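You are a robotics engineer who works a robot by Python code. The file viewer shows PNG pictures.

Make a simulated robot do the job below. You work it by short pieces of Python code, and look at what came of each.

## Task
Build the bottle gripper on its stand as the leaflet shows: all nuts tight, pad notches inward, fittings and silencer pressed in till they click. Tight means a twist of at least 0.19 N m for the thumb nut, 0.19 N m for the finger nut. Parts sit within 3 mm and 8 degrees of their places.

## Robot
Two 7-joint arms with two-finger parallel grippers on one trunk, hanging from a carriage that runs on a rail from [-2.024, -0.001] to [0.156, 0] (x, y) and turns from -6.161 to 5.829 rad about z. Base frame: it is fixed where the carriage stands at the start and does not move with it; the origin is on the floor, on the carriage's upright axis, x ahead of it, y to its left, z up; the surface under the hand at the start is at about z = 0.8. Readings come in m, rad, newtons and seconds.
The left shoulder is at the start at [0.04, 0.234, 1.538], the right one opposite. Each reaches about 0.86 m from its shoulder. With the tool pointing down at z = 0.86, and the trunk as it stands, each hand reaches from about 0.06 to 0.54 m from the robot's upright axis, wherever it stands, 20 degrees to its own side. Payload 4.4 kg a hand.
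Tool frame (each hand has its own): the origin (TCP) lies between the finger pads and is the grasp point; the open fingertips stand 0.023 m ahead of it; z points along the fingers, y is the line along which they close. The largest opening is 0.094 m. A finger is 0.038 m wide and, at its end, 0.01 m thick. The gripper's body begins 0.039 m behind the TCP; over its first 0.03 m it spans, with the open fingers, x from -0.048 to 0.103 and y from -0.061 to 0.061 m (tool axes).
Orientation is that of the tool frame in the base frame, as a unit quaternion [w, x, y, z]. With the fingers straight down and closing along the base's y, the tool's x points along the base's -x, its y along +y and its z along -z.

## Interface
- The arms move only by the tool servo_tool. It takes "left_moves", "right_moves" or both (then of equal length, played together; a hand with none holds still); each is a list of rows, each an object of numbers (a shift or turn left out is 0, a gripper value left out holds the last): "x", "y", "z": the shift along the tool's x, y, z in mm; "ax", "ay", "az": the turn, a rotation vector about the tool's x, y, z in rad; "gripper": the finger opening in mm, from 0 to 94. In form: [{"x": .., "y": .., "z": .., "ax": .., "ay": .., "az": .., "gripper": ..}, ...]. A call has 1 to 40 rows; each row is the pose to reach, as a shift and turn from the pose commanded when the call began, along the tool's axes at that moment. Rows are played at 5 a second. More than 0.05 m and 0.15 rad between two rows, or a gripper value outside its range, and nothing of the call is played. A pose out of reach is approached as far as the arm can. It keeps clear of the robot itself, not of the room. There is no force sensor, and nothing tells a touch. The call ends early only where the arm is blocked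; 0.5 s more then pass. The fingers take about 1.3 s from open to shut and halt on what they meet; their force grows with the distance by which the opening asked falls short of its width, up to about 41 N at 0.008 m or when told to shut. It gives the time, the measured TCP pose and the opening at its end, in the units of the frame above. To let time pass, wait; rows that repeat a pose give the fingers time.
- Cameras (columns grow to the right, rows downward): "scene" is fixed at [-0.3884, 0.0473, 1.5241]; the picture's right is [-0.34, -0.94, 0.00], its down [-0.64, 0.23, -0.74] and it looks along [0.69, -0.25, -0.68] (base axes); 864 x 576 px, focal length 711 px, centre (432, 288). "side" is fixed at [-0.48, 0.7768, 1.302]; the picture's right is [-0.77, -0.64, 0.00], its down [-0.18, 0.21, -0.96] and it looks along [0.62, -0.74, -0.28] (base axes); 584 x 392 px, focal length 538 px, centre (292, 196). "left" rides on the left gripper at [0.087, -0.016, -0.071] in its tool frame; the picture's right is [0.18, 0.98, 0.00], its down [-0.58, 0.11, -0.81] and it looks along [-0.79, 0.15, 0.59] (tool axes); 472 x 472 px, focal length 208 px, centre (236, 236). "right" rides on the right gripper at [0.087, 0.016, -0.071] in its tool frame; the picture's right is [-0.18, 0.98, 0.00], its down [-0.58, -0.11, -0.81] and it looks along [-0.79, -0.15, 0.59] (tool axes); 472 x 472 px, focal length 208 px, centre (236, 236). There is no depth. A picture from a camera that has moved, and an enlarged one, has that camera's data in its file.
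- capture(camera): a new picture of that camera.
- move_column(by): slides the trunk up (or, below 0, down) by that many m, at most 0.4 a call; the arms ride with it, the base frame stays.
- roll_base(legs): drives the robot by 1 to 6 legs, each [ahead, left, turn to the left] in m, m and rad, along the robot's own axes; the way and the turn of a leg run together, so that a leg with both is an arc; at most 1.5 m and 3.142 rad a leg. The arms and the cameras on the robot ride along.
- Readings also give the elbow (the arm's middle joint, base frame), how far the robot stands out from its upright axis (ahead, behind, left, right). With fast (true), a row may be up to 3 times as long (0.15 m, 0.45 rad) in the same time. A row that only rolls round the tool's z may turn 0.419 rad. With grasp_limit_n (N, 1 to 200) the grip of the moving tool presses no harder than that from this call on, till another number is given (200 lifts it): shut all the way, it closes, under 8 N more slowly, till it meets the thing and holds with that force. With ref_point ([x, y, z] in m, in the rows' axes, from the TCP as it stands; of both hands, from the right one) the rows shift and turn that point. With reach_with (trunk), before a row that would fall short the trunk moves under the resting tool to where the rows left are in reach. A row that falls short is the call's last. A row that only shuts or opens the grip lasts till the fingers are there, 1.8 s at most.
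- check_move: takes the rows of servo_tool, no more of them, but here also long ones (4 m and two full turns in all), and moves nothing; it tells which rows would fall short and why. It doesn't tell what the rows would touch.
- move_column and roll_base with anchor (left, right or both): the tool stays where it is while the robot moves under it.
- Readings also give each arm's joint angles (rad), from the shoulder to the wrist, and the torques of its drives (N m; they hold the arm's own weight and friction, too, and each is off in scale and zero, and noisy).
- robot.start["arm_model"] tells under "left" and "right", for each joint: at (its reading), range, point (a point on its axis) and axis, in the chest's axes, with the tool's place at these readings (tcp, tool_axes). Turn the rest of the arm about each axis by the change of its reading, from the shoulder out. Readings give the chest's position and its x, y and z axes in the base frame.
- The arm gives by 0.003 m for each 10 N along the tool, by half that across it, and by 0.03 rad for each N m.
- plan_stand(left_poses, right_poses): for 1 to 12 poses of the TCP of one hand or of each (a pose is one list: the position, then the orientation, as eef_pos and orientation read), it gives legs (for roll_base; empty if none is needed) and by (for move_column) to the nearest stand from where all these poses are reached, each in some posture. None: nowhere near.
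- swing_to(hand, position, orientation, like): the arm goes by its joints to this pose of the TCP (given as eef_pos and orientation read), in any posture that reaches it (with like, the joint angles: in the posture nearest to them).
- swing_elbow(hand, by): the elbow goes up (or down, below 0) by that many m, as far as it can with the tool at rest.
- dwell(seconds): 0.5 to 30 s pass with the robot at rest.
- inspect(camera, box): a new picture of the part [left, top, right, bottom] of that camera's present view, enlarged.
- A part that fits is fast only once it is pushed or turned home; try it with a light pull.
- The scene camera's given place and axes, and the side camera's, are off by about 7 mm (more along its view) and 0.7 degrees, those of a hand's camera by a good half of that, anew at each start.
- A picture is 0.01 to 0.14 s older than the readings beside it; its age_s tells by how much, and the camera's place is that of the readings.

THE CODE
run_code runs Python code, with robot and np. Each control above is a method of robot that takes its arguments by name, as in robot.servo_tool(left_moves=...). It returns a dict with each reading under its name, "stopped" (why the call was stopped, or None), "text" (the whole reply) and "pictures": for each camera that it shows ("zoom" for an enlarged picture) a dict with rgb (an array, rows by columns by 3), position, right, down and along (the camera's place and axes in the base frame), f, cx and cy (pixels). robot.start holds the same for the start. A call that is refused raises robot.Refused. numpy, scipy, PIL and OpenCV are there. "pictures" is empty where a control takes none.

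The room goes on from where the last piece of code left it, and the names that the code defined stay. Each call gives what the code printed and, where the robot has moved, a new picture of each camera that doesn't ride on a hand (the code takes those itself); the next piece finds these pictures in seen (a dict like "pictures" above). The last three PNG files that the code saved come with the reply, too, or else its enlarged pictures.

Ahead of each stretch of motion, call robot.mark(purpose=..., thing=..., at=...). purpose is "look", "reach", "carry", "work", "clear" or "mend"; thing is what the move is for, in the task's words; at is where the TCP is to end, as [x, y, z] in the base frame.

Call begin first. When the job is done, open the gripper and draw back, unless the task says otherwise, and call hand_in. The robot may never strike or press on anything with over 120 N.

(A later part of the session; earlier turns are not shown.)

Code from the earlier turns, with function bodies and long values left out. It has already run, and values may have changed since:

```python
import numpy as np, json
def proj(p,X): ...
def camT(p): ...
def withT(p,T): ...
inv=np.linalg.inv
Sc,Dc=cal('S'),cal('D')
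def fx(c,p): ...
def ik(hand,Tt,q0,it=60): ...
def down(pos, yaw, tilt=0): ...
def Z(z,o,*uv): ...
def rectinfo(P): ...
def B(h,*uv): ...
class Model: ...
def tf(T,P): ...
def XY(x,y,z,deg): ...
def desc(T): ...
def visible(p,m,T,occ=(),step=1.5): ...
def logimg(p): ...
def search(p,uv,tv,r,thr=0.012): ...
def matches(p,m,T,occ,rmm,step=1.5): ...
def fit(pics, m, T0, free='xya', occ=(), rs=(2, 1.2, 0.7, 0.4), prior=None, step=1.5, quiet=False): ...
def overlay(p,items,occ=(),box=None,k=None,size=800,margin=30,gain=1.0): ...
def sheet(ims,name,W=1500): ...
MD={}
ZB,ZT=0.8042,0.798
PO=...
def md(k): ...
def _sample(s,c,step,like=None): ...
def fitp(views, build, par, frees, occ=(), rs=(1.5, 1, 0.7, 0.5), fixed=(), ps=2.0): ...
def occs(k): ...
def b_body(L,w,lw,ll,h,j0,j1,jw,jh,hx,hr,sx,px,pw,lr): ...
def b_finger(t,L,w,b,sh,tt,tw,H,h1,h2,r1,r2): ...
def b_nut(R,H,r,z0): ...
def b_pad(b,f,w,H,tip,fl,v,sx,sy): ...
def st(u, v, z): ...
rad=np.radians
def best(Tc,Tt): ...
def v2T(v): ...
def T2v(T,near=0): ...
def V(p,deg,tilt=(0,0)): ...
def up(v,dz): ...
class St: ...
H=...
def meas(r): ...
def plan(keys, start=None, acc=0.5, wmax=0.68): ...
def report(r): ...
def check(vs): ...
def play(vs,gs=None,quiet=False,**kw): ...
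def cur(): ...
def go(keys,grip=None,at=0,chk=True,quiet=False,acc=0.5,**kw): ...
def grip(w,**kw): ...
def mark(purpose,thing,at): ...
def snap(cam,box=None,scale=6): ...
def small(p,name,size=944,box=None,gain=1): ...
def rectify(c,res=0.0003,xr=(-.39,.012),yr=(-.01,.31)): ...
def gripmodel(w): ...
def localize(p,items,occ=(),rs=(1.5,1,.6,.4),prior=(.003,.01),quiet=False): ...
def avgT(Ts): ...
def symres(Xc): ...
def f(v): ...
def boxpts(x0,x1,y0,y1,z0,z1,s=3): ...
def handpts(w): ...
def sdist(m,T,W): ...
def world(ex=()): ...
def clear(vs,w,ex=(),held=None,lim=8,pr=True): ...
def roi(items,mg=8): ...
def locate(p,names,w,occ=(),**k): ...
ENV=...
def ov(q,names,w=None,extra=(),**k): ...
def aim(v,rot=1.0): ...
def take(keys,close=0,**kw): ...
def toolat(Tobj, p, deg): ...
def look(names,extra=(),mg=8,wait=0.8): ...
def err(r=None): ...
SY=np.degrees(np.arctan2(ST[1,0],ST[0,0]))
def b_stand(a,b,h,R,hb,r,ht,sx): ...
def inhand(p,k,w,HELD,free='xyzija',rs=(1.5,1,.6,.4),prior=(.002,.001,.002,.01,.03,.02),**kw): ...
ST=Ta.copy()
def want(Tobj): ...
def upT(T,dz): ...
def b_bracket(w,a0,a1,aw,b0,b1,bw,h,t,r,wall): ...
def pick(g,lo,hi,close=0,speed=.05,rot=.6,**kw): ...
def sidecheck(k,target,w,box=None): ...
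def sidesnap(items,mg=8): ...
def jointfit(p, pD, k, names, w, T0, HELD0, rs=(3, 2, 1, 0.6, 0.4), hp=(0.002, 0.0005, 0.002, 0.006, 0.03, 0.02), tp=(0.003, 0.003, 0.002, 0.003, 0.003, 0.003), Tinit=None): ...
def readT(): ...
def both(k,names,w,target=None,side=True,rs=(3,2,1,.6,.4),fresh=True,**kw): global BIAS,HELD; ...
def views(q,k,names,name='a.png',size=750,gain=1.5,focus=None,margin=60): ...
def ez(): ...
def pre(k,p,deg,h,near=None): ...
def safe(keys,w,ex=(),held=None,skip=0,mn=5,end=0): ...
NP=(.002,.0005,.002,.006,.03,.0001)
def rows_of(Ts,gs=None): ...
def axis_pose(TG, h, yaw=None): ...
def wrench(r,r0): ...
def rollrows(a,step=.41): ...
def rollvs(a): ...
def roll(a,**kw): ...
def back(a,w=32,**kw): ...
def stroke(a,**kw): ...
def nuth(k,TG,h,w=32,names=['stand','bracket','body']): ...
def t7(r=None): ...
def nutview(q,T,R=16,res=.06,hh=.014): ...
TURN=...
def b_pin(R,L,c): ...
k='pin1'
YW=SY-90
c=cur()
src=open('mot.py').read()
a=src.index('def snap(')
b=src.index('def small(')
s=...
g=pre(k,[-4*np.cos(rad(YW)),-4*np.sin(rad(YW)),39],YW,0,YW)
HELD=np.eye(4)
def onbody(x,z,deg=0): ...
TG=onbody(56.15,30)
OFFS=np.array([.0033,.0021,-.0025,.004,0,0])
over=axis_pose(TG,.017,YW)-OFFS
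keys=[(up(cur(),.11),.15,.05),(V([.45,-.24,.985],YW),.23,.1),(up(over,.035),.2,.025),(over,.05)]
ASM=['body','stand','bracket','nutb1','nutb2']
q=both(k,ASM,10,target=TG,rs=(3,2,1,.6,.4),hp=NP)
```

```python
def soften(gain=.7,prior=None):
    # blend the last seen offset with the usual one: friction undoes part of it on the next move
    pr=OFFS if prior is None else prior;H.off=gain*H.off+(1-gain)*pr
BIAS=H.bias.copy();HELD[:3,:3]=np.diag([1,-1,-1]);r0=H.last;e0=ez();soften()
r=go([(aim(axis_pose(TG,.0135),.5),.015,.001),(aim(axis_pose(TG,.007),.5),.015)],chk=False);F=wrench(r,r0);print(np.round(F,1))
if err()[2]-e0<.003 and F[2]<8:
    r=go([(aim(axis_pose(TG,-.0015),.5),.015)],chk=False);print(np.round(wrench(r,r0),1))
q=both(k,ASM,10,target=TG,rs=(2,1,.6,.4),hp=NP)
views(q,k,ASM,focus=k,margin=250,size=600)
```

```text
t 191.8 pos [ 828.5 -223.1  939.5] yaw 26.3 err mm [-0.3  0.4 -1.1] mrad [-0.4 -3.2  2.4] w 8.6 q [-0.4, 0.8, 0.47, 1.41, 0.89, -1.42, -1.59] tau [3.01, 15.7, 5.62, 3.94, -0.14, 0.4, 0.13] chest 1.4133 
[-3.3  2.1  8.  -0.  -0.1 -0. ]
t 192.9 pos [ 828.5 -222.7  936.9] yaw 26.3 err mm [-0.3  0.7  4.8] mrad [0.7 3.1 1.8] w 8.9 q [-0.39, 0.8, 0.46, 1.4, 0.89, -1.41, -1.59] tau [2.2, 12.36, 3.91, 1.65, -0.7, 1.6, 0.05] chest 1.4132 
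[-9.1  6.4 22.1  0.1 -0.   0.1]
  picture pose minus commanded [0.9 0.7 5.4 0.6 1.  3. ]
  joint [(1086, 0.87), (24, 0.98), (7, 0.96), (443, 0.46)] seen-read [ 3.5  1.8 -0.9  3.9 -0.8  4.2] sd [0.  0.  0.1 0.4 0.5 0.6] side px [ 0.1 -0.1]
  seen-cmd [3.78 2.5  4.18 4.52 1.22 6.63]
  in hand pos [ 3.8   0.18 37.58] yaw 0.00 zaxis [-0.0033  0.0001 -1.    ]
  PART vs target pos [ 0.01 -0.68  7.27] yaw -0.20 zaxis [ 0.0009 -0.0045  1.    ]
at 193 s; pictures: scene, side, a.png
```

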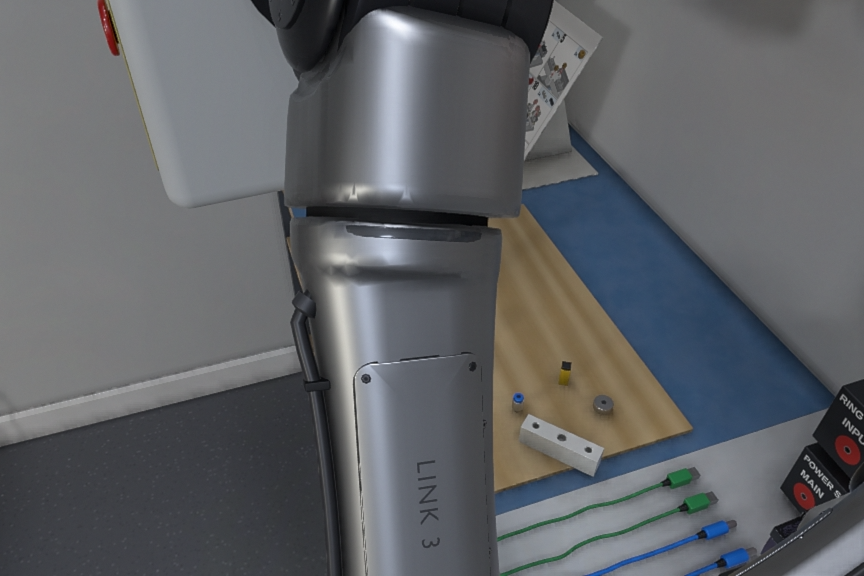

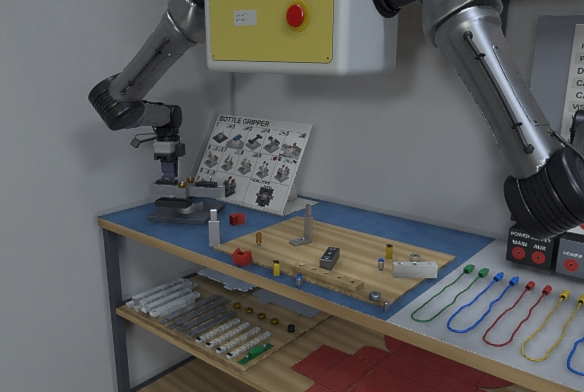

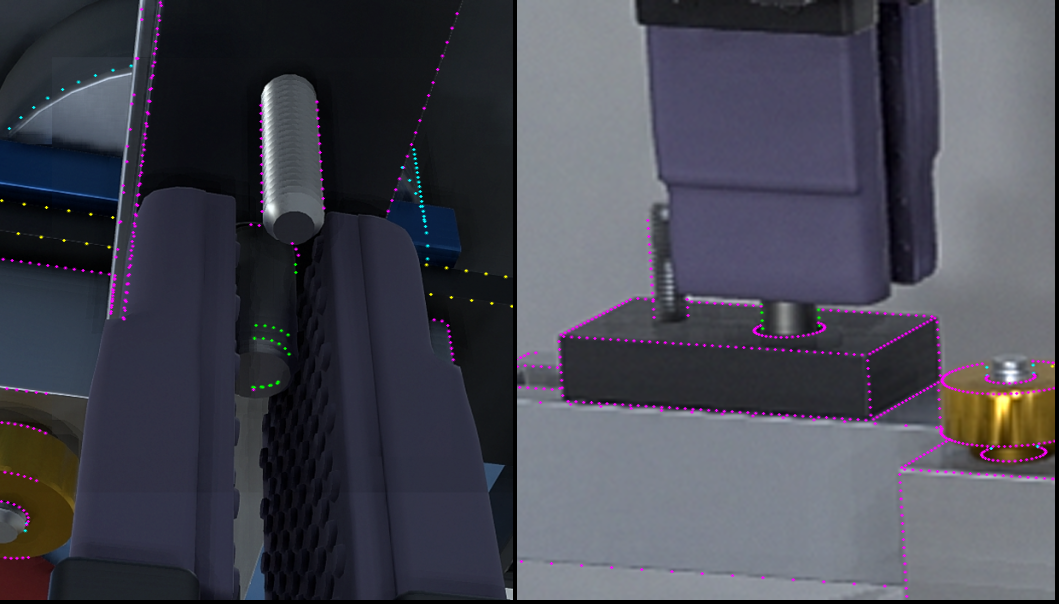

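```python
uv=proj(q,tf(TG,[0,0,.02]));bx=[uv[0]-130,uv[1]-200,uv[0]+130,uv[1]+190]
pz=snap('left',np.array(bx)/6);pz=withT(pz,camT(q))
def enh(p,bx,size=700):
    a=small(p,None,size,bx).astype(np.float32);lo,hi=np.percentile(a,1),np.percentile(a,90);return (np.clip((a-lo)/(hi-lo),0,1)**.7*255).astype(np.uint8)
sheet([enh(pz,bx),overlay(pz,[(MD['pin'],upT(TG,.0073))],box=bx,size=700,gain=3)],'a.png')
# the hole as the earlier close view of the body showed it
print(np.round(np.array([T2v(H.hist[-1][2],H.yaw),T2v(H.hist[-2][2],H.yaw)])*1e3,1))
```

```text
[[ 832.6 -220.9  936.3  463.7    2.1    5.7]
 [ 831.2 -219.4  946.   462.8   -2.4    2.6]]
at 193 s; pictures: a.png
```

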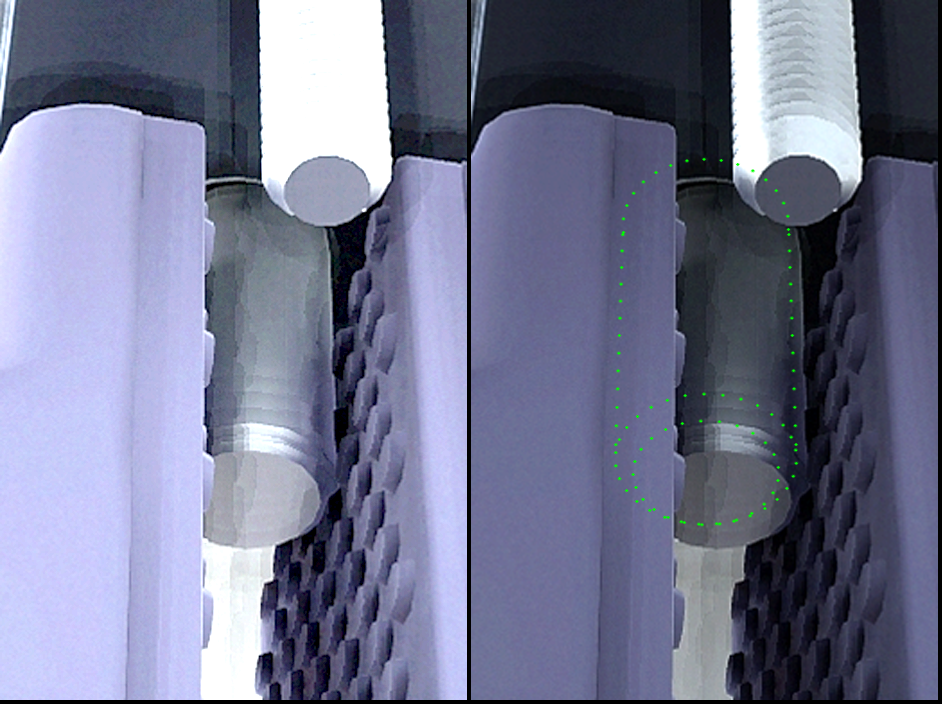

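```python
U=ST[:3,0].copy();Vv=-ST[:3,1].copy()
def shift(v,u=0,vv=0,z=0): w=np.array(v,float);w[:3]+=(U*u+Vv*vv+np.array([0,0,z]))*1e-3;return w
mark('mend','dowel pin',axis_pose(TG,0))
c0=cur()
r=go([(shift(c0,1.2,-.3,4.5),.015)],chk=False);print(np.round(wrench(r,r0),1))
HELD[:3,:3]=np.diag([1,-1,-1]);HELD[:3,3]=[.0043,0,.0355]
q=both(k,ASM,10,target=TG,rs=(2,1,.6,.4),hp=(.0007,.0005,.003,.006,.03,.0001))
views(q,k,ASM,focus=k,margin=150,size=600,gain=2.5)
```

```text
t 193.6 pos [ 828.7 -222.6  935.5] yaw 26.3 err mm [ 0.7 -0.1 -1.1] mrad [ 0.7 -4.7 -0. ] w 8.8 q [-0.4, 0.79, 0.47, 1.4, 0.88, -1.4, -1.6] tau [3.3, 16.66, 6.56, 4.93, -0.06, 0.01, 0.11] chest 1.4135 
[-1.3  0.2  2.6 -0.  -0.   0. ]
  picture pose minus commanded [ 2.   1.  -2.2 -0.4 -3.3  3.7]
  joint [(1066, 0.85), (28, 0.63), (3, 1.33), (417, 0.47)] seen-read [ 2.5  2.1 -1.3  3.8  0.   3.2] sd [0.  0.  0.1 0.4 0.5 0.6] side px [ 0.1 -0.1]
  seen-cmd [ 3.89  2.56 -2.93  3.91 -4.01  4.99]
  in hand pos [ 4.23  0.01 34.76] yaw -0.00 zaxis [-0.0214 -0.0002 -0.9998]
  PART vs target pos [0.25 0.49 7.47] yaw -0.23 zaxis [-0.0164  0.0013  0.9999]
at 194 s; pictures: scene, side, a.png
```

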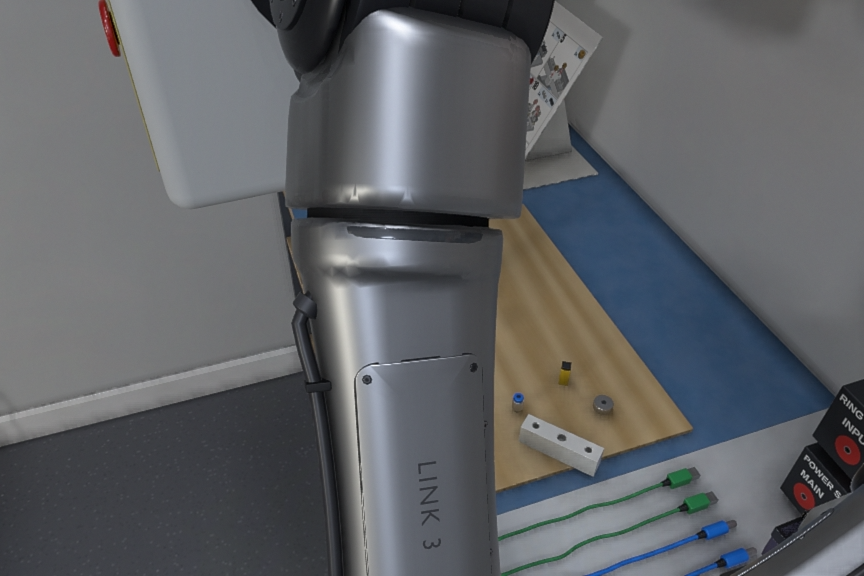

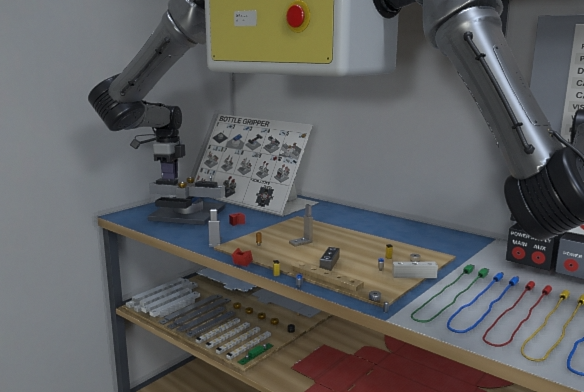

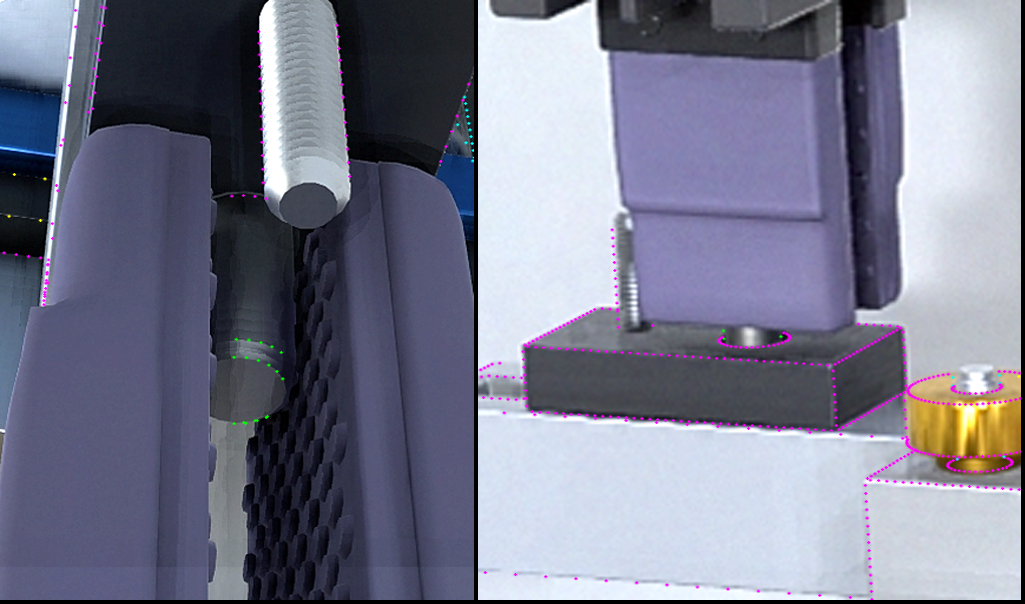

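```python
mark('carry','dowel pin',axis_pose(TG,0))
r=go([(shift(cur(),-.3,-.2,-4.3),.012)],chk=False);print(np.round(wrench(r,r0),1))
r=grip(22)
def seated(k,TG,h,w,names=None,free='z',rs=(3,2,1,.5,.3),side=True):
    PO[k]=upT(TG,h);names=names or [j for j in ASM if j!=k]
    H.p=look([k]+names);H.pD=None;q=both(None,names,w,fresh=False,rs=(2,1,.6,.4))
    pics=[q]
    if side: H.pD=sidesnap([(md(k),PO[k])],10);pics.append(H.pD)
    T=fit(pics,md(k),PO[k],free,occ=[(gripmodel(w),H.seen)]+[(md(j),PO[j]) for j in names],rs=rs,quiet=True);PO[k]=T;print('  PLACED vs target',desc(inv(TG)@T));return q
q=seated(k,TG,.001,22)
views(q,k,ASM,focus=k,margin=150,size=600,gain=2)
```

```text
t 194.3 pos [ 828.7 -222.4  931. ] yaw 26.3 err mm [ 0.8  0.5 -1.3] mrad [ 0.7 -4.7 -0. ] w 8.8 q [-0.39, 0.79, 0.46, 1.39, 0.88, -1.4, -1.6] tau [3.1, 15.94, 6.0, 5.21, 0.17, -0.22, 0.11] chest 1.4139 
[ 0.8 -0.2  2.4 -0.1 -0.   0. ]
t 196.3 pos [ 828.3 -222.9  930.8] yaw 26.3 err mm [ 0.4 -0.  -1.5] mrad [ 0.7 -4.7 -0. ] w 22.6 q [-0.39, 0.79, 0.45, 1.39, 0.88, -1.4, -1.6] tau [3.57, 17.47, 6.53, 5.4, 0.04, -0.07, 0.17] chest 1.4139 
  picture pose minus commanded [ 1.   0.7 -1.4  0.4 -4.9  1.6]
  joint [(1014, 0.81)] seen-read [ 2.8  2.6 -1.4  3.5  1.3  2.4] sd [0.  0.  0.1 0.4 0.5 0.6] side px [0. 0.]
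  seen-cmd [ 3.49  2.9  -2.92  4.03 -3.49  3.16]
  PLACED vs target pos [ 0.   -0.    1.68] yaw 0.00 zaxis [0. 0. 1.]
at 196 s; pictures: scene, side, a.png
```

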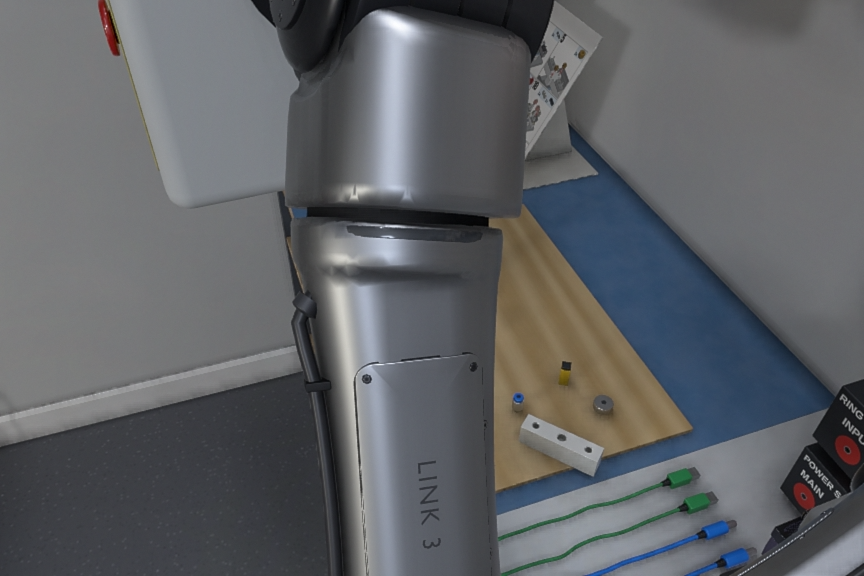

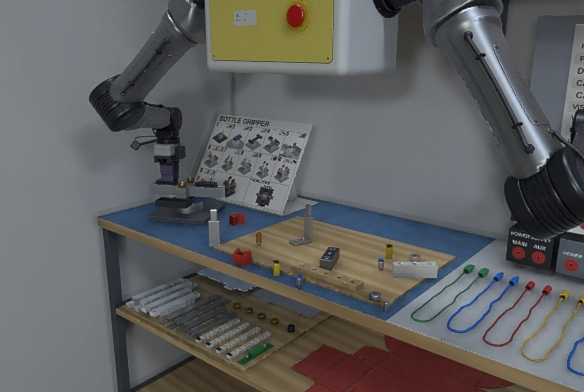

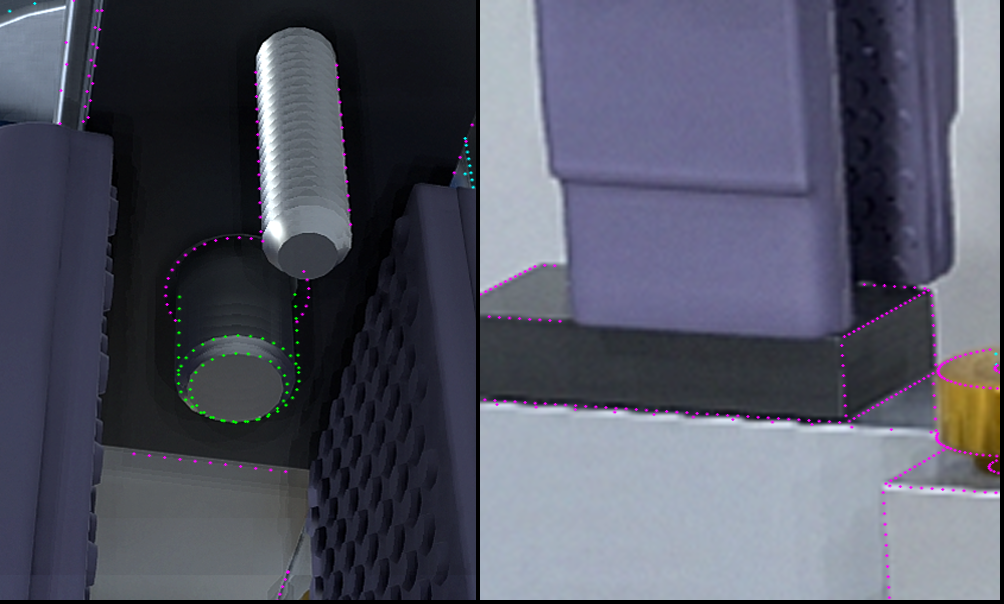

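```python
ASM.append('pin1')
def fetch(k,g,w,via,thing,h=.022,hi=.075,rise=.05,names=None,off=(.0012,.001,-.0012,0,0,0),at=.3,mn=5,skip=3,size=600):
    global BIAS,q
    H.off=np.array(off,float);c=cur();c[4:]=0
    keys=[(up(c,rise),.1,.025)]+[(v,.23,.1) for v in via]+[(aim(up(g,hi)),.23,.05),(aim(up(g,h)),.1)]
    safe(keys,w,ex=[k],skip=skip,mn=mn);clear([up(g,h),g],w,lim=12)
    mark('reach',thing,g)
    go(keys,grip=w,at=at,grasp_limit_n=200)
    BIAS=np.array([.001,.001,-.0007,0,0,0]);names=names or [k]
    q=both(None,names,w,rs=(4,3,2,1,.6,.4));print('  in tool',desc(inv(H.seen)@PO[k]))
    views(q,None,names,size=size,focus=k,margin=200);H.off=.7*H.off+.3*np.array(off)
k='pin2';YW=-24
g=pre(k,[3*np.cos(rad(YW)),3*np.sin(rad(YW)),38.5],YW,0,YW)
fetch(k,g,22,[V([.42,-.22,.975],0)],'dowel pin',names=[k,'nuts2'])
```

```text
clearance {}
clearance {'nuts2': (8.5, 'finger', 1.0), 'pin2': (6.0, 'finger', 0.5), 'board': (8.5, 'finger', 1.0)}
t 202.2 pos [ -2.5 -84.1 857.3] yaw -23.7 err mm [ 1.6  2.1 -1.6] mrad [6.  0.4 2. ] w 22.6 q [-0.23, -0.15, -1.19, 1.51, -0.27, -1.56, -0.83] tau [-0.71, -11.77, -2.44, 8.47, 0.06, 0.02, 0.14] chest 1.4132 
  picture pose minus commanded [ 1.4  1.6 -1.8  6.5  1.   3.3]
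  joint [(211, 1.08)] seen-read [ 0.   0.3 -0.9 -1.8  0.4 -0.5] sd [0.2 0.1 0.3 2.  2.8 2.8] side px [0. 0.]
  seen-cmd [ 1.55  2.17 -2.58  4.43  1.1   2.1 ]
  in tool pos [-2.71  1.21 59.13] yaw -23.75 zaxis [-0.0024 -0.0002 -1.    ]
at 202 s; pictures: scene, side, a.png
```

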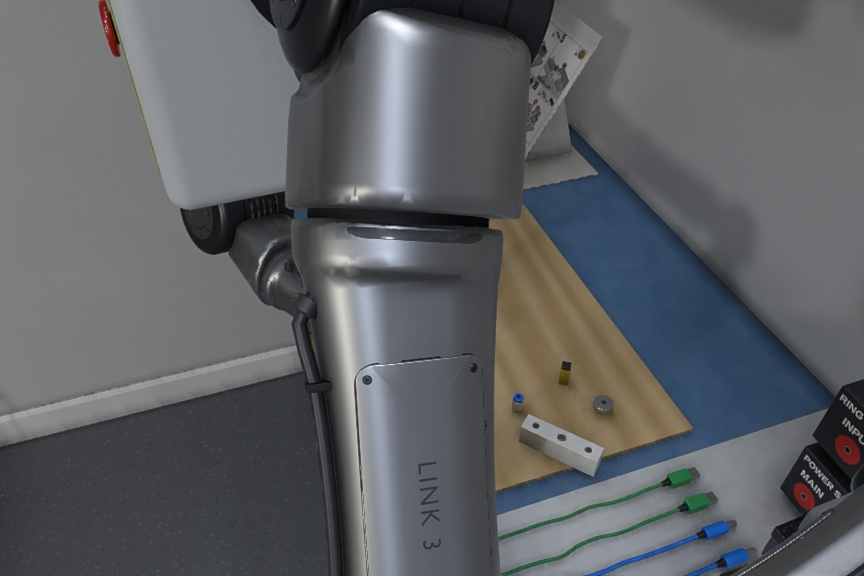

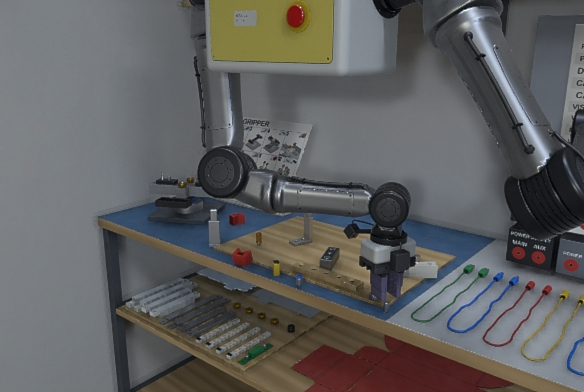

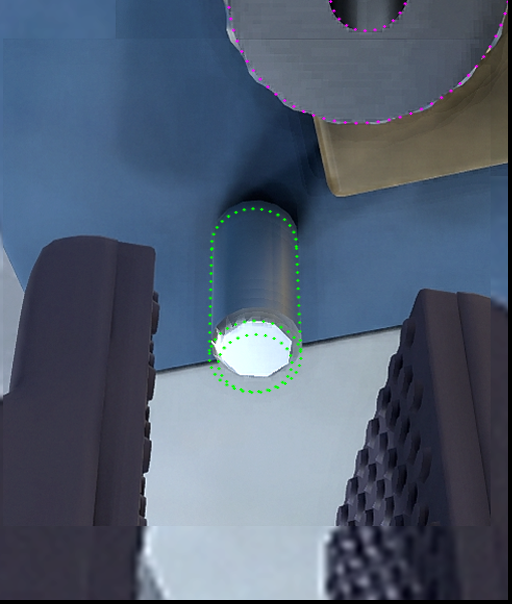

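```python
PO[k]=fit([q,Sc,Dc],md(k),PO[k],'xyz',occ=lambda p:[(gripmodel(22),H.seen)] if p is q else [],rs=(2,1.2,.7,.4));print(desc(PO[k]))
g=pre(k,[3*np.cos(rad(YW)),3*np.sin(rad(YW)),38.5],YW,0,YW)
r=pick(g,6.5,11.5,speed=.04)
HELD=np.eye(4);HELD[:3,:3]=np.diag([1,-1,-1]);HELD[:3,3]=[-.003,0,.0385]
def bring(k,thing,over,via,TG,w,rise=.11,hi=.035,names=None,mn=3,hp=NP,side=True,size=650,margin=300,skip=2,acc=.5):
    global BIAS,q,r0,e0
    c=cur();c[4:]*=.3
    keys=[(up(c,rise),.15,.05)]+[(v,.23,.1) for v in via]+[(up(over,hi),.2,min(.025,hi*.6)),(over,.05)]
    safe(keys,w,[k],(md(k),HELD),skip=skip,mn=mn)
    mark('carry',thing,(TG@inv(HELD))[:3,3])
    r0=go(keys,acc=acc)
    BIAS=np.array([.0032,.0023,-.001,0,0,0]);names=names or ASM
    q=both(k,names,w,target=TG,rs=(3,2,1,.6,.4),hp=hp,side=side);BIAS=H.bias.copy();e0=ez()
    views(q,k,names,focus=k,margin=margin,size=size)
TG=onbody(-56.15,32);YW=SY-90
OFFS=np.array([.0034,.0026,-.003,.003,-.003,.002])
bring(k,'dowel pin',axis_pose(TG,.014,YW)-OFFS,[V([.40,-.2,.985],10)],TG,10)
```

```text
fit n [99, 99, 96] med px 0.93 inl 0.73 d [ 0.47 -0.24 -1.64  0.    0.    0.  ]
pos [ -5.22 -84.26 795.56] yaw 0.00 zaxis [0. 0. 1.]
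t 203.4 pos [ -3.7 -86.8 834.9] yaw -24.3 err mm [ 0.2  0.5 -1.3] mrad [-4.2 -5.   4.1] w 22.6 q [-0.18, -0.14, -1.23, 1.42, -0.22, -1.49, -0.78] tau [-0.26, -11.84, -1.62, 8.56, 0.13, -0.03, 0.09] chest 1.4128 
t 204.3 pos [ -3.6 -87.1 834.9] yaw -24.2 err mm [ 0.3  0.2 -1.3] mrad [-2.3 -3.   3.7] w 8.1 q [-0.18, -0.14, -1.23, 1.42, -0.22, -1.5, -0.78] tau [0.31, -12.78, -1.8, 8.08, 0.11, 0.0, 0.13] chest 1.4128 
clearance {'body': (2.4, 'finger', 1.0)}
Traceback (most recent call last):
  File "code64", line 18, in <module>
    bring(k,'dowel pin',axis_pose(TG,.014,YW)-OFFS,[V([.40,-.2,.985],10)],TG,10)
    ~~~~~^^^^^^^^^^^^^^^^^^^^^^^^^^^^^^^^^^^^^^^^^^^^^^^^^^^^^^^^^^^^^^^^^^^^^^^
  File "code64", line 10, in bring
    safe(keys,w,[k],(md(k),HELD),skip=skip,mn=mn)
    ~~~~^^^^^^^^^^^^^^^^^^^^^^^^^^^^^^^^^^^^^^^^^
  File "code44", line 6, in safe
    if any(v[0]<mn for v in c.values()): raise RuntimeError('too close')
                                         ^^^^^^^^^^^^^^^^^^^^^^^^^^^^^^^
RuntimeError: too close
at 204 s; pictures: scene, side
```

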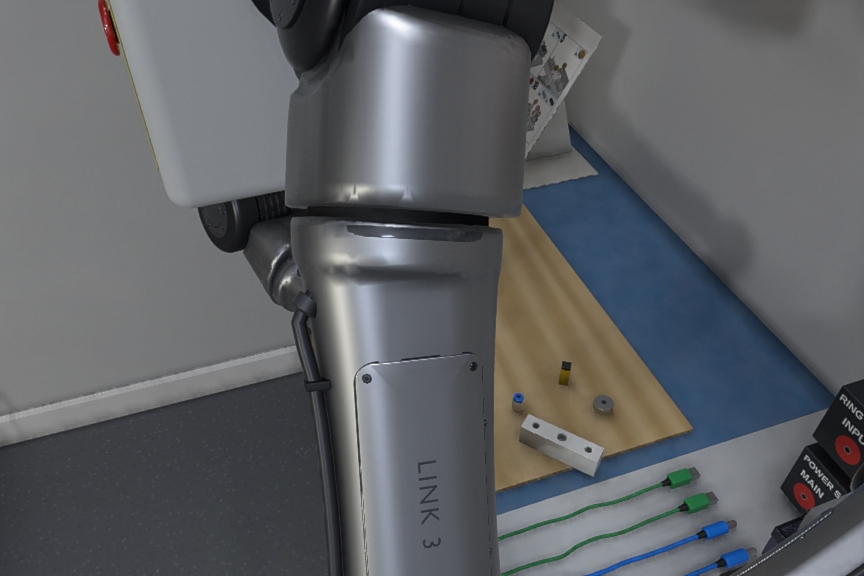

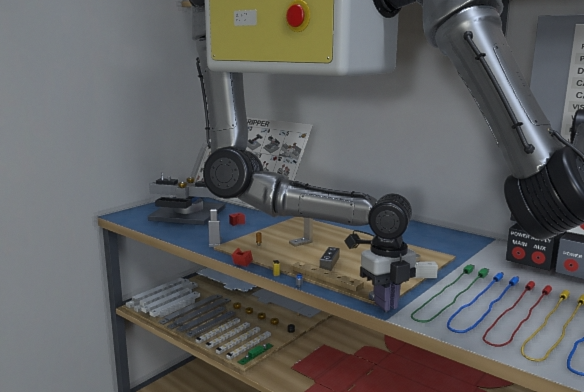

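```python
def safe(keys,w,ex=(),held=None,skip=0,mn=5,end=0,off=None):
    vs=plan(keys);vs=vs[skip:len(vs)-end]
    if off is not None: vs=[v+off*np.array([1,1,1,0,0,0]) for v in vs]
    c=clear(vs,w,ex,held,lim=12)
    if any(v[0]<mn for v in c.values()): raise RuntimeError('too close')
def bring(k,thing,over,via,TG,w,rise=.11,hi=.035,names=None,mn=3,hp=NP,side=True,size=650,margin=300,skip=2,acc=.5):
    global BIAS,q,r0,e0
    c=cur();c[4:]*=.3
    keys=[(up(c,rise),.15,.05)]+[(v,.23,.1) for v in via]+[(up(over,hi),.2,min(.025,hi*.6)),(over,.05)]
    safe(keys,w,[k],(md(k),HELD),skip=skip,mn=mn,off=OFFS)
    mark('carry',thing,(TG@inv(HELD))[:3,3])
    r0=go(keys,acc=acc)
    BIAS=np.array([.0032,.0023,-.001,0,0,0]);names=names or ASM
    q=both(k,names,w,target=TG,rs=(3,2,1,.6,.4),hp=hp,side=side);BIAS=H.bias.copy();e0=ez()
    views(q,k,names,focus=k,margin=margin,size=size)
ENV['table']=(Model().box(-1000,985,-645,-53,700,796.2),np.eye(4))
bring(k,'dowel pin',axis_pose(TG,.0145,YW)-OFFS,[V([.40,-.2,.985],10)],TG,10,hi=.045)
```

```text
clearance {'body': (5.4, 'held', 1.0)}
t 209.9 pos [ 733.  -269.8  947.9] yaw 26.1 err mm [-1.5  0.8 -1.5] mrad [-6.4 -2.1 -1.9] w 8.1 q [-0.42, 0.9, 0.21, 1.66, 0.92, -1.38, -1.2] tau [4.5, 15.18, 7.09, 4.89, 0.04, 0.06, 0.07] chest 1.4126 
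  picture pose minus commanded [-0.7  0.1 -0.8 -5.8 -2.4  0.1]
  joint [(1017, 1.3), (36, 0.41), (27, 0.67), (476, 0.47)] seen-read [ 3.4  1.2 -1.1  2.4  1.1  3. ] sd [0.1 0.1 0.1 0.5 0.7 0.8] side px [-0.2  0.4]
  seen-cmd [ 2.34  1.66 -2.27 -3.71 -1.11  2.07]
  in hand pos [-2.23  0.07 37.96] yaw -0.00 zaxis [ 0.0119  0.0004 -0.9999]
  PART vs target pos [-0.57 -0.36 15.76] yaw -0.49 zaxis [ 0.0111 -0.0022  0.9999]
at 210 s; pictures: scene, side, a.png
```

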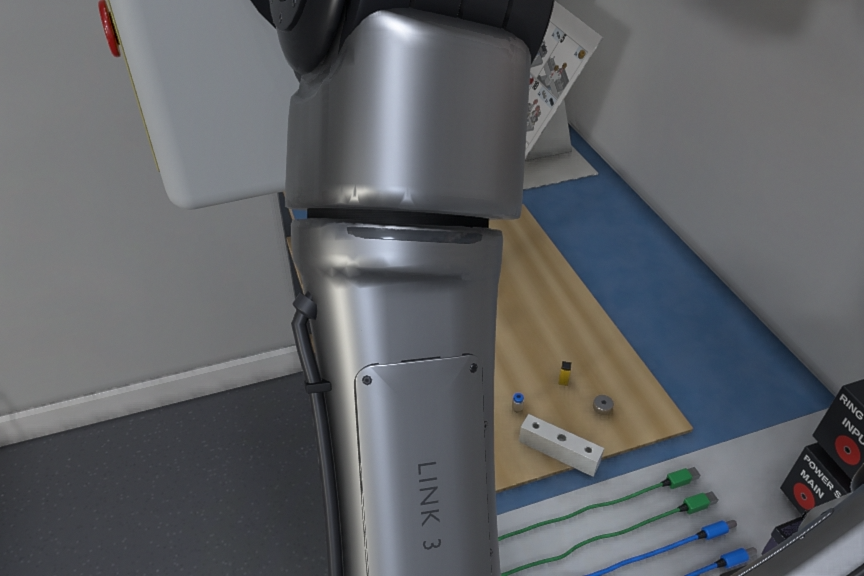

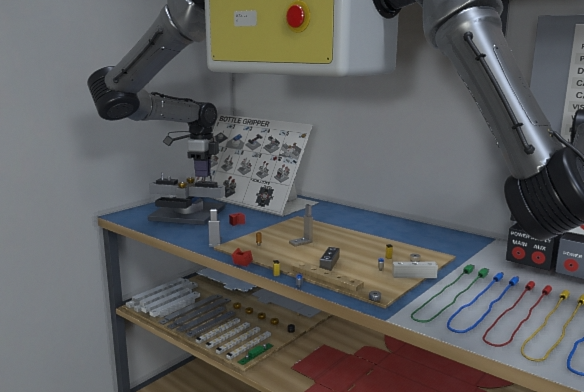

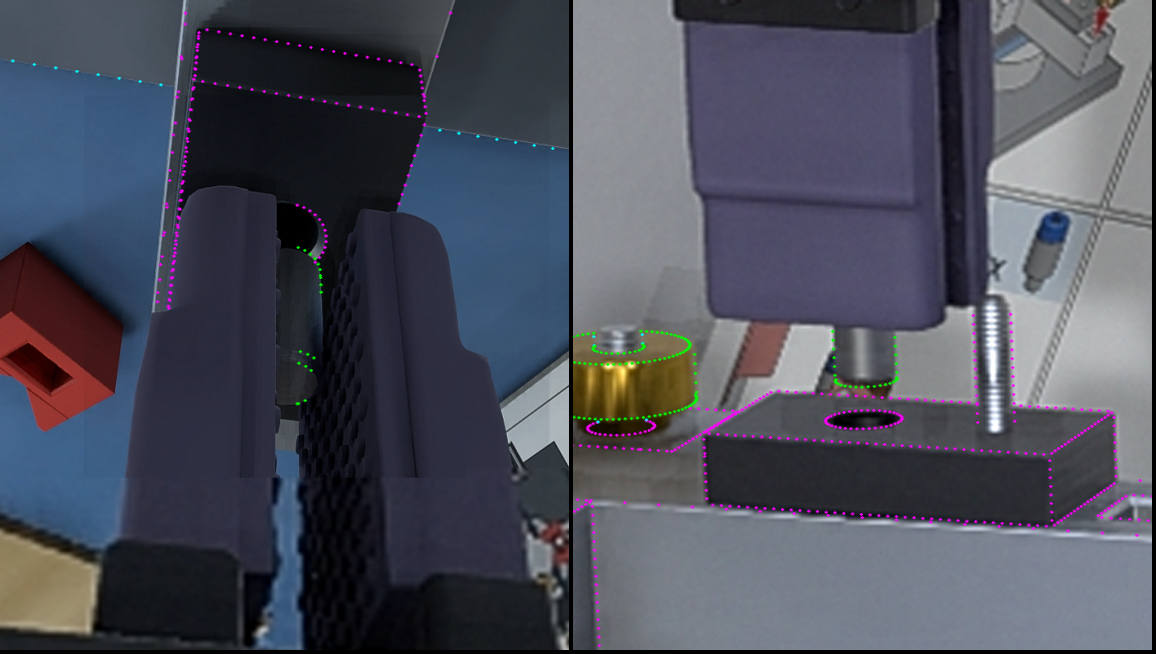

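```python
def loaded(r):
    F=wrench(r,r0);dz=err(r)[2]-e0;print('    F',np.round(F[:3],1),'dz %.1f'%(dz*1e3));return F,(F[2]+dz*3300)/2
def insert(posefn,h_above,h_in,h_end,lead=(.3,-.1),rot=.5,speed=.015,lim=5.5):
    d=np.zeros(3)+(U*lead[0]+Vv*lead[1])*1e-3
    def P(h): v=aim(posefn(h),rot);v[:3]+=d;return v
    r=go([(P(h_above),.02,.001),(P(h_in),speed)],chk=False,quiet=True)
    for i in range(3):
        F,fz=loaded(r)
        if fz<lim: break
        l=F[:3]*[1,1,0];n=np.linalg.norm(l);d+=l/max(n,1e-6)*min(.0011,n/6700+.0003)
        r=go([(P(h_in+.001),.01)],chk=False,quiet=True)
    else:
        F,fz=loaded(r)
        if fz>=lim: raise RuntimeError('still blocked')
    d-=(U*lead[0]+Vv*lead[1])*1e-3*.5
    r=go([(P(h_end),speed*1.5)],chk=False);loaded(r);return r
HELD[:3,:3]=np.diag([1,-1,-1]);soften(.75)
r=insert(lambda h:axis_pose(TG,h),.012,.005,-.001)
q=both(k,ASM,10,target=TG,rs=(2,1,.6,.4),hp=(.0007,.0005,.003,.006,.03,.0001))
views(q,k,ASM,focus=k,margin=150,size=500,gain=2)
```

```text
F [-0.  -0.2 -1.3] dz -2.0
t 211.8 pos [ 734.4 -270.3  933.7] yaw 26.7 err mm [-0.1 -0.3  0.9] mrad [ 1.8  2.1 -2.4] w 8.1 q [-0.4, 0.88, 0.18, 1.62, 0.91, -1.35, -1.22] tau [4.5, 14.03, 6.01, 3.82, -0.14, 0.35, 0.09] chest 1.4127 
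    F [-1.2  2.5  5.9] dz 2.0
  picture pose minus commanded [-0.6  1.3 -0.9  1.5 -1.5 -2.2]
  joint [(978, 1.33), (22, 0.21)] seen-read [ 3.2  1.4 -1.2  1.4 -0.   5.1] sd [0.  0.  0.1 0.5 0.6 0.7] side px [0. 0.]
  seen-cmd [ 2.87  1.9  -1.29  3.1   0.25  2.81]
  in hand pos [-2.2   0.12 38.19] yaw -0.00 zaxis [ 0.0009  0.0002 -1.    ]
  PART vs target pos [ 0.18  0.05 -0.06] yaw 0.02 zaxis [ 0.002  -0.0019  1.    ]
at 212 s; pictures: scene, side, a.png
```

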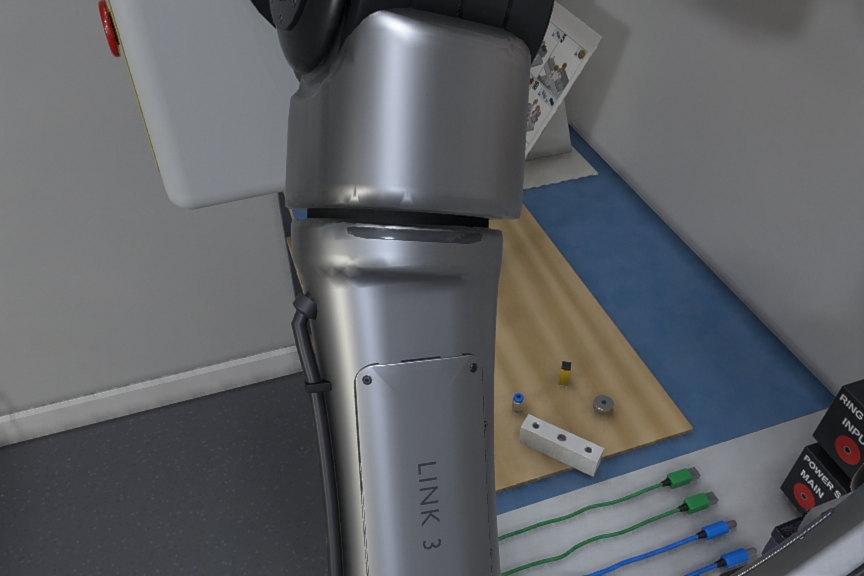

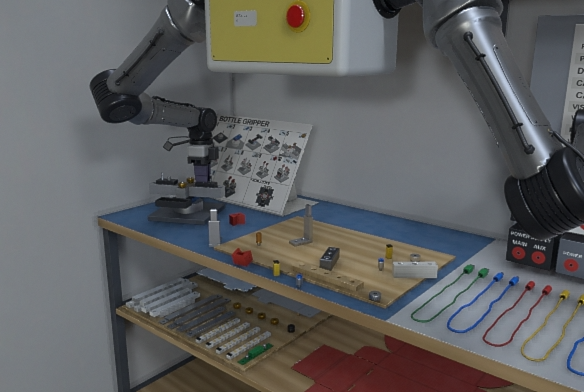

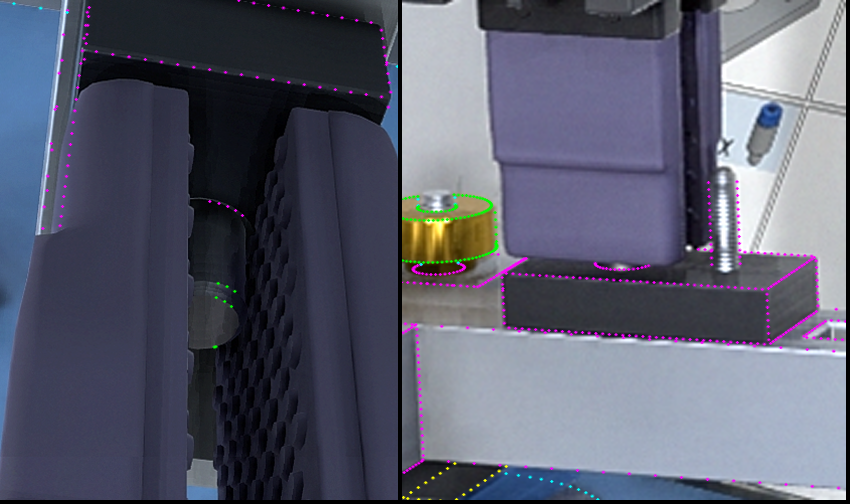

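```python
PO[k]=TG.copy();ASM.append('pin2');PO['pin1']=onbody(56.15,32)
mark('clear','dowel pin',up(cur(),.05))
r=grip(22)
k='sensor1';PO[k][2,3]=ZB+.0002
def gp(k,x,z,deg,near,y=0):
    # grasp with the part's origin at tool (x, y, z); deg: camera side in the part's frame
    a=rad(deg);return pre(k,[-x*np.cos(a)-y*np.sin(a),-x*np.sin(a)+y*np.cos(a),z],deg,0,near)
g=gp(k,9,43,90,56)
fetch(k,g,26,[V([.42,-.28,.975],40)],'sensor',names=[k,'nuts1'],h=.024)
```

```text
t 212.8 pos [ 734.1 -270.5  932.1] yaw 26.7 err mm [-0.4 -0.5 -0.7] mrad [ 1.8  2.1 -2.4] w 22.5 q [-0.39, 0.88, 0.18, 1.62, 0.91, -1.35, -1.22] tau [4.38, 15.19, 7.19, 5.46, 0.08, 0.01, 0.13] chest 1.4126 
clearance {}
clearance {'sensor1': (7.0, 'finger', 1.0)}
t 217.1 pos [ 116.2 -321.8  873.2] yaw 55.9 err mm [0.9 2.4 0.6] mrad [-4.9  1.8  0.9] w 26.2 q [0.02, -0.12, -0.7, 1.54, -0.08, -1.64, 0.07] tau [7.8, -8.9, -0.77, 8.89, 0.2, 0.05, 0.08] chest 1.4133 
  picture pose minus commanded [ 1.   1.7  0.7 -5.9  0.8  2. ]
  joint [(158, 1.23)] seen-read [ 0.4  1.  -0.  -0.6  0.1 -0.5] sd [0.2 0.4 0.5 2.2 2.7 2.5] side px [0. 0.]
  seen-cmd [ 1.39  3.07  0.62 -6.02  1.41  0.96]
  in tool pos [ 7.14  1.06 68.82] yaw 89.65 zaxis [ 0.0006 -0.0016 -1.    ]
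at 217 s; pictures: scene, side, a.png
```

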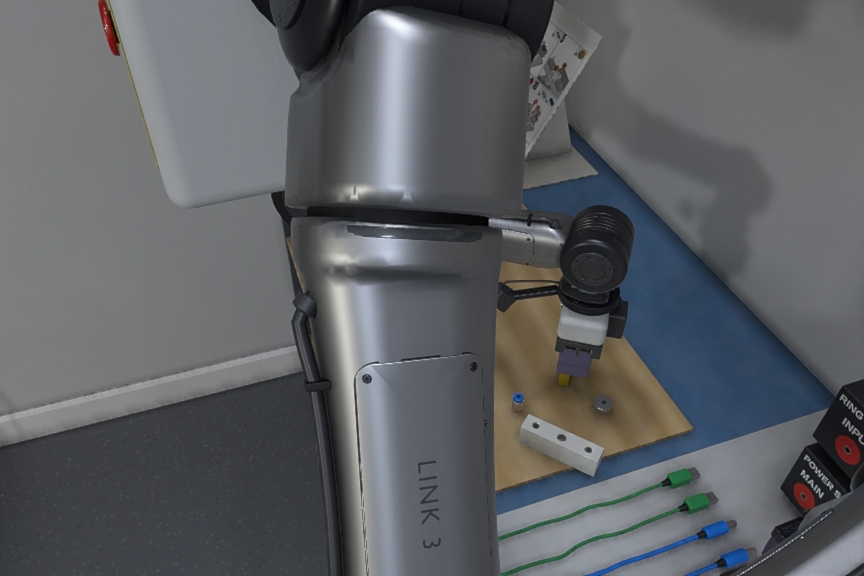

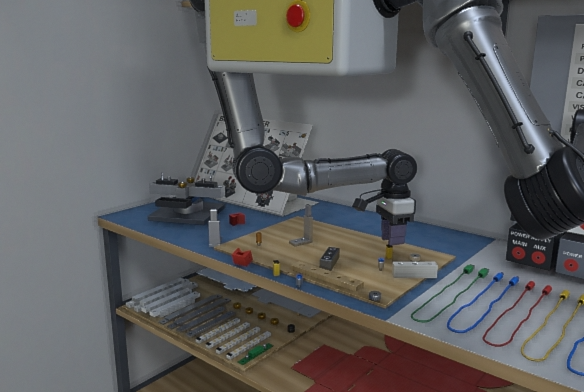

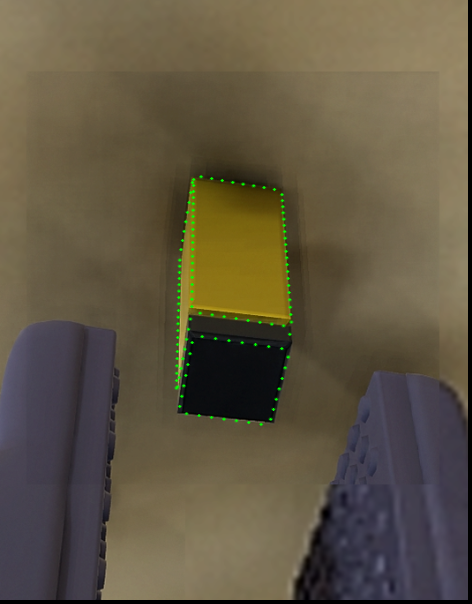

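```python
def b_sensor(a,z0,z1,c,Ht): return Model().box(-a,a,-a,a,z0,z1).box(-c,c,-c,c,z1+.6,Ht,bottom=False,vert=False)
MD['sensor'],(PO[k],),P_se=fitp([([q,Sc,Dc],PO[k])],b_sensor,dict(a=6,z0=.6,z1=29.4,c=5.9,Ht=34),['xya'],lambda p:[(gripmodel(26),H.seen)] if p is q else [],rs=(1,.6,.4))
g=gp(k,9,43,90,56)
r=pick(g,8.5,13.5,speed=.04)
HELD=np.eye(4);HELD[:3,:3]=np.diag([1,-1,-1]);HELD[:3,3]=[.009,0,.043]
TG=onbody(-106.24,30);YW=np.degrees(np.arctan2(TG[1,0],TG[0,0]))
OFFS=np.array([.003,.002,-.0022,0,-.001,.002]);H.yaw0=H.yaw
SP=(.002,.0005,.002,.006,.03,.006)
bring(k,'sensor',want(upT(TG,.005))-OFFS,[V([.40,-.29,.985],40)],TG,12,hi=.05,hp=SP)
```

```text
{'a': 6.04, 'z0': 0.56, 'z1': 30.65, 'c': 6.02, 'Ht': 33.56} med 0.35 inl 0.93
    pos [ 121.58 -315.55  804.4 ] yaw -31.28 zaxis [0. 0. 1.]
t 218.2 pos [ 115.5 -326.3  846.9] yaw 58.9 err mm [-0.1 -0.6 -0.4] mrad [ 0.9 -0.4  2.1] w 26.2 q [0.03, -0.14, -0.68, 1.45, -0.09, -1.55, 0.11] tau [7.63, -8.87, -0.43, 8.87, 0.12, 0.05, 0.16] chest 1.4133 
t 219.2 pos [ 115.8 -325.9  846.9] yaw 58.9 err mm [ 0.2 -0.2 -0.4] mrad [ 0.9 -0.4  2.1] w 11.2 q [0.02, -0.14, -0.68, 1.45, -0.09, -1.55, 0.11] tau [8.07, -9.06, -0.67, 8.46, 0.13, -0.03, 0.12] chest 1.4133 
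clearance {'body': (5.5, 'held', 1.0)}
t 224.1 pos [ 679.9 -297.2  939.1] yaw 26.9 err mm [ 0.4  0.7 -2.5] mrad [ 2.9 -4.9  1.1] w 11.2 q [-0.31, 0.81, 0.12, 1.73, 0.81, -1.45, -1.1] tau [5.22, 14.23, 6.64, 5.72, 0.09, 0.05, 0.1] chest 1.4131 
  picture pose minus commanded [ 0.8  0.9 -2.5  1.3 -6.9  0.4]
  joint [(479, 1.01), (50, 0.32), (41, 0.35), (353, 0.49)] seen-read [ 2.4  0.2 -0.2  3.1  3.1  1.9] sd [0.1 0.1 0.2 0.7 1.  1.1] side px [-0.1  0.3]
  seen-cmd [ 2.98  0.98 -2.76  5.15 -2.76  2.62]
  in hand pos [10.48  0.02 41.29] yaw -0.03 zaxis [ 0.0115  0.0001 -0.9999]
  PART vs target pos [ 0.94 -0.92  6.14] yaw 0.32 zaxis [0.0128 0.0012 0.9999]
at 224 s; pictures: scene, side, a.png
```

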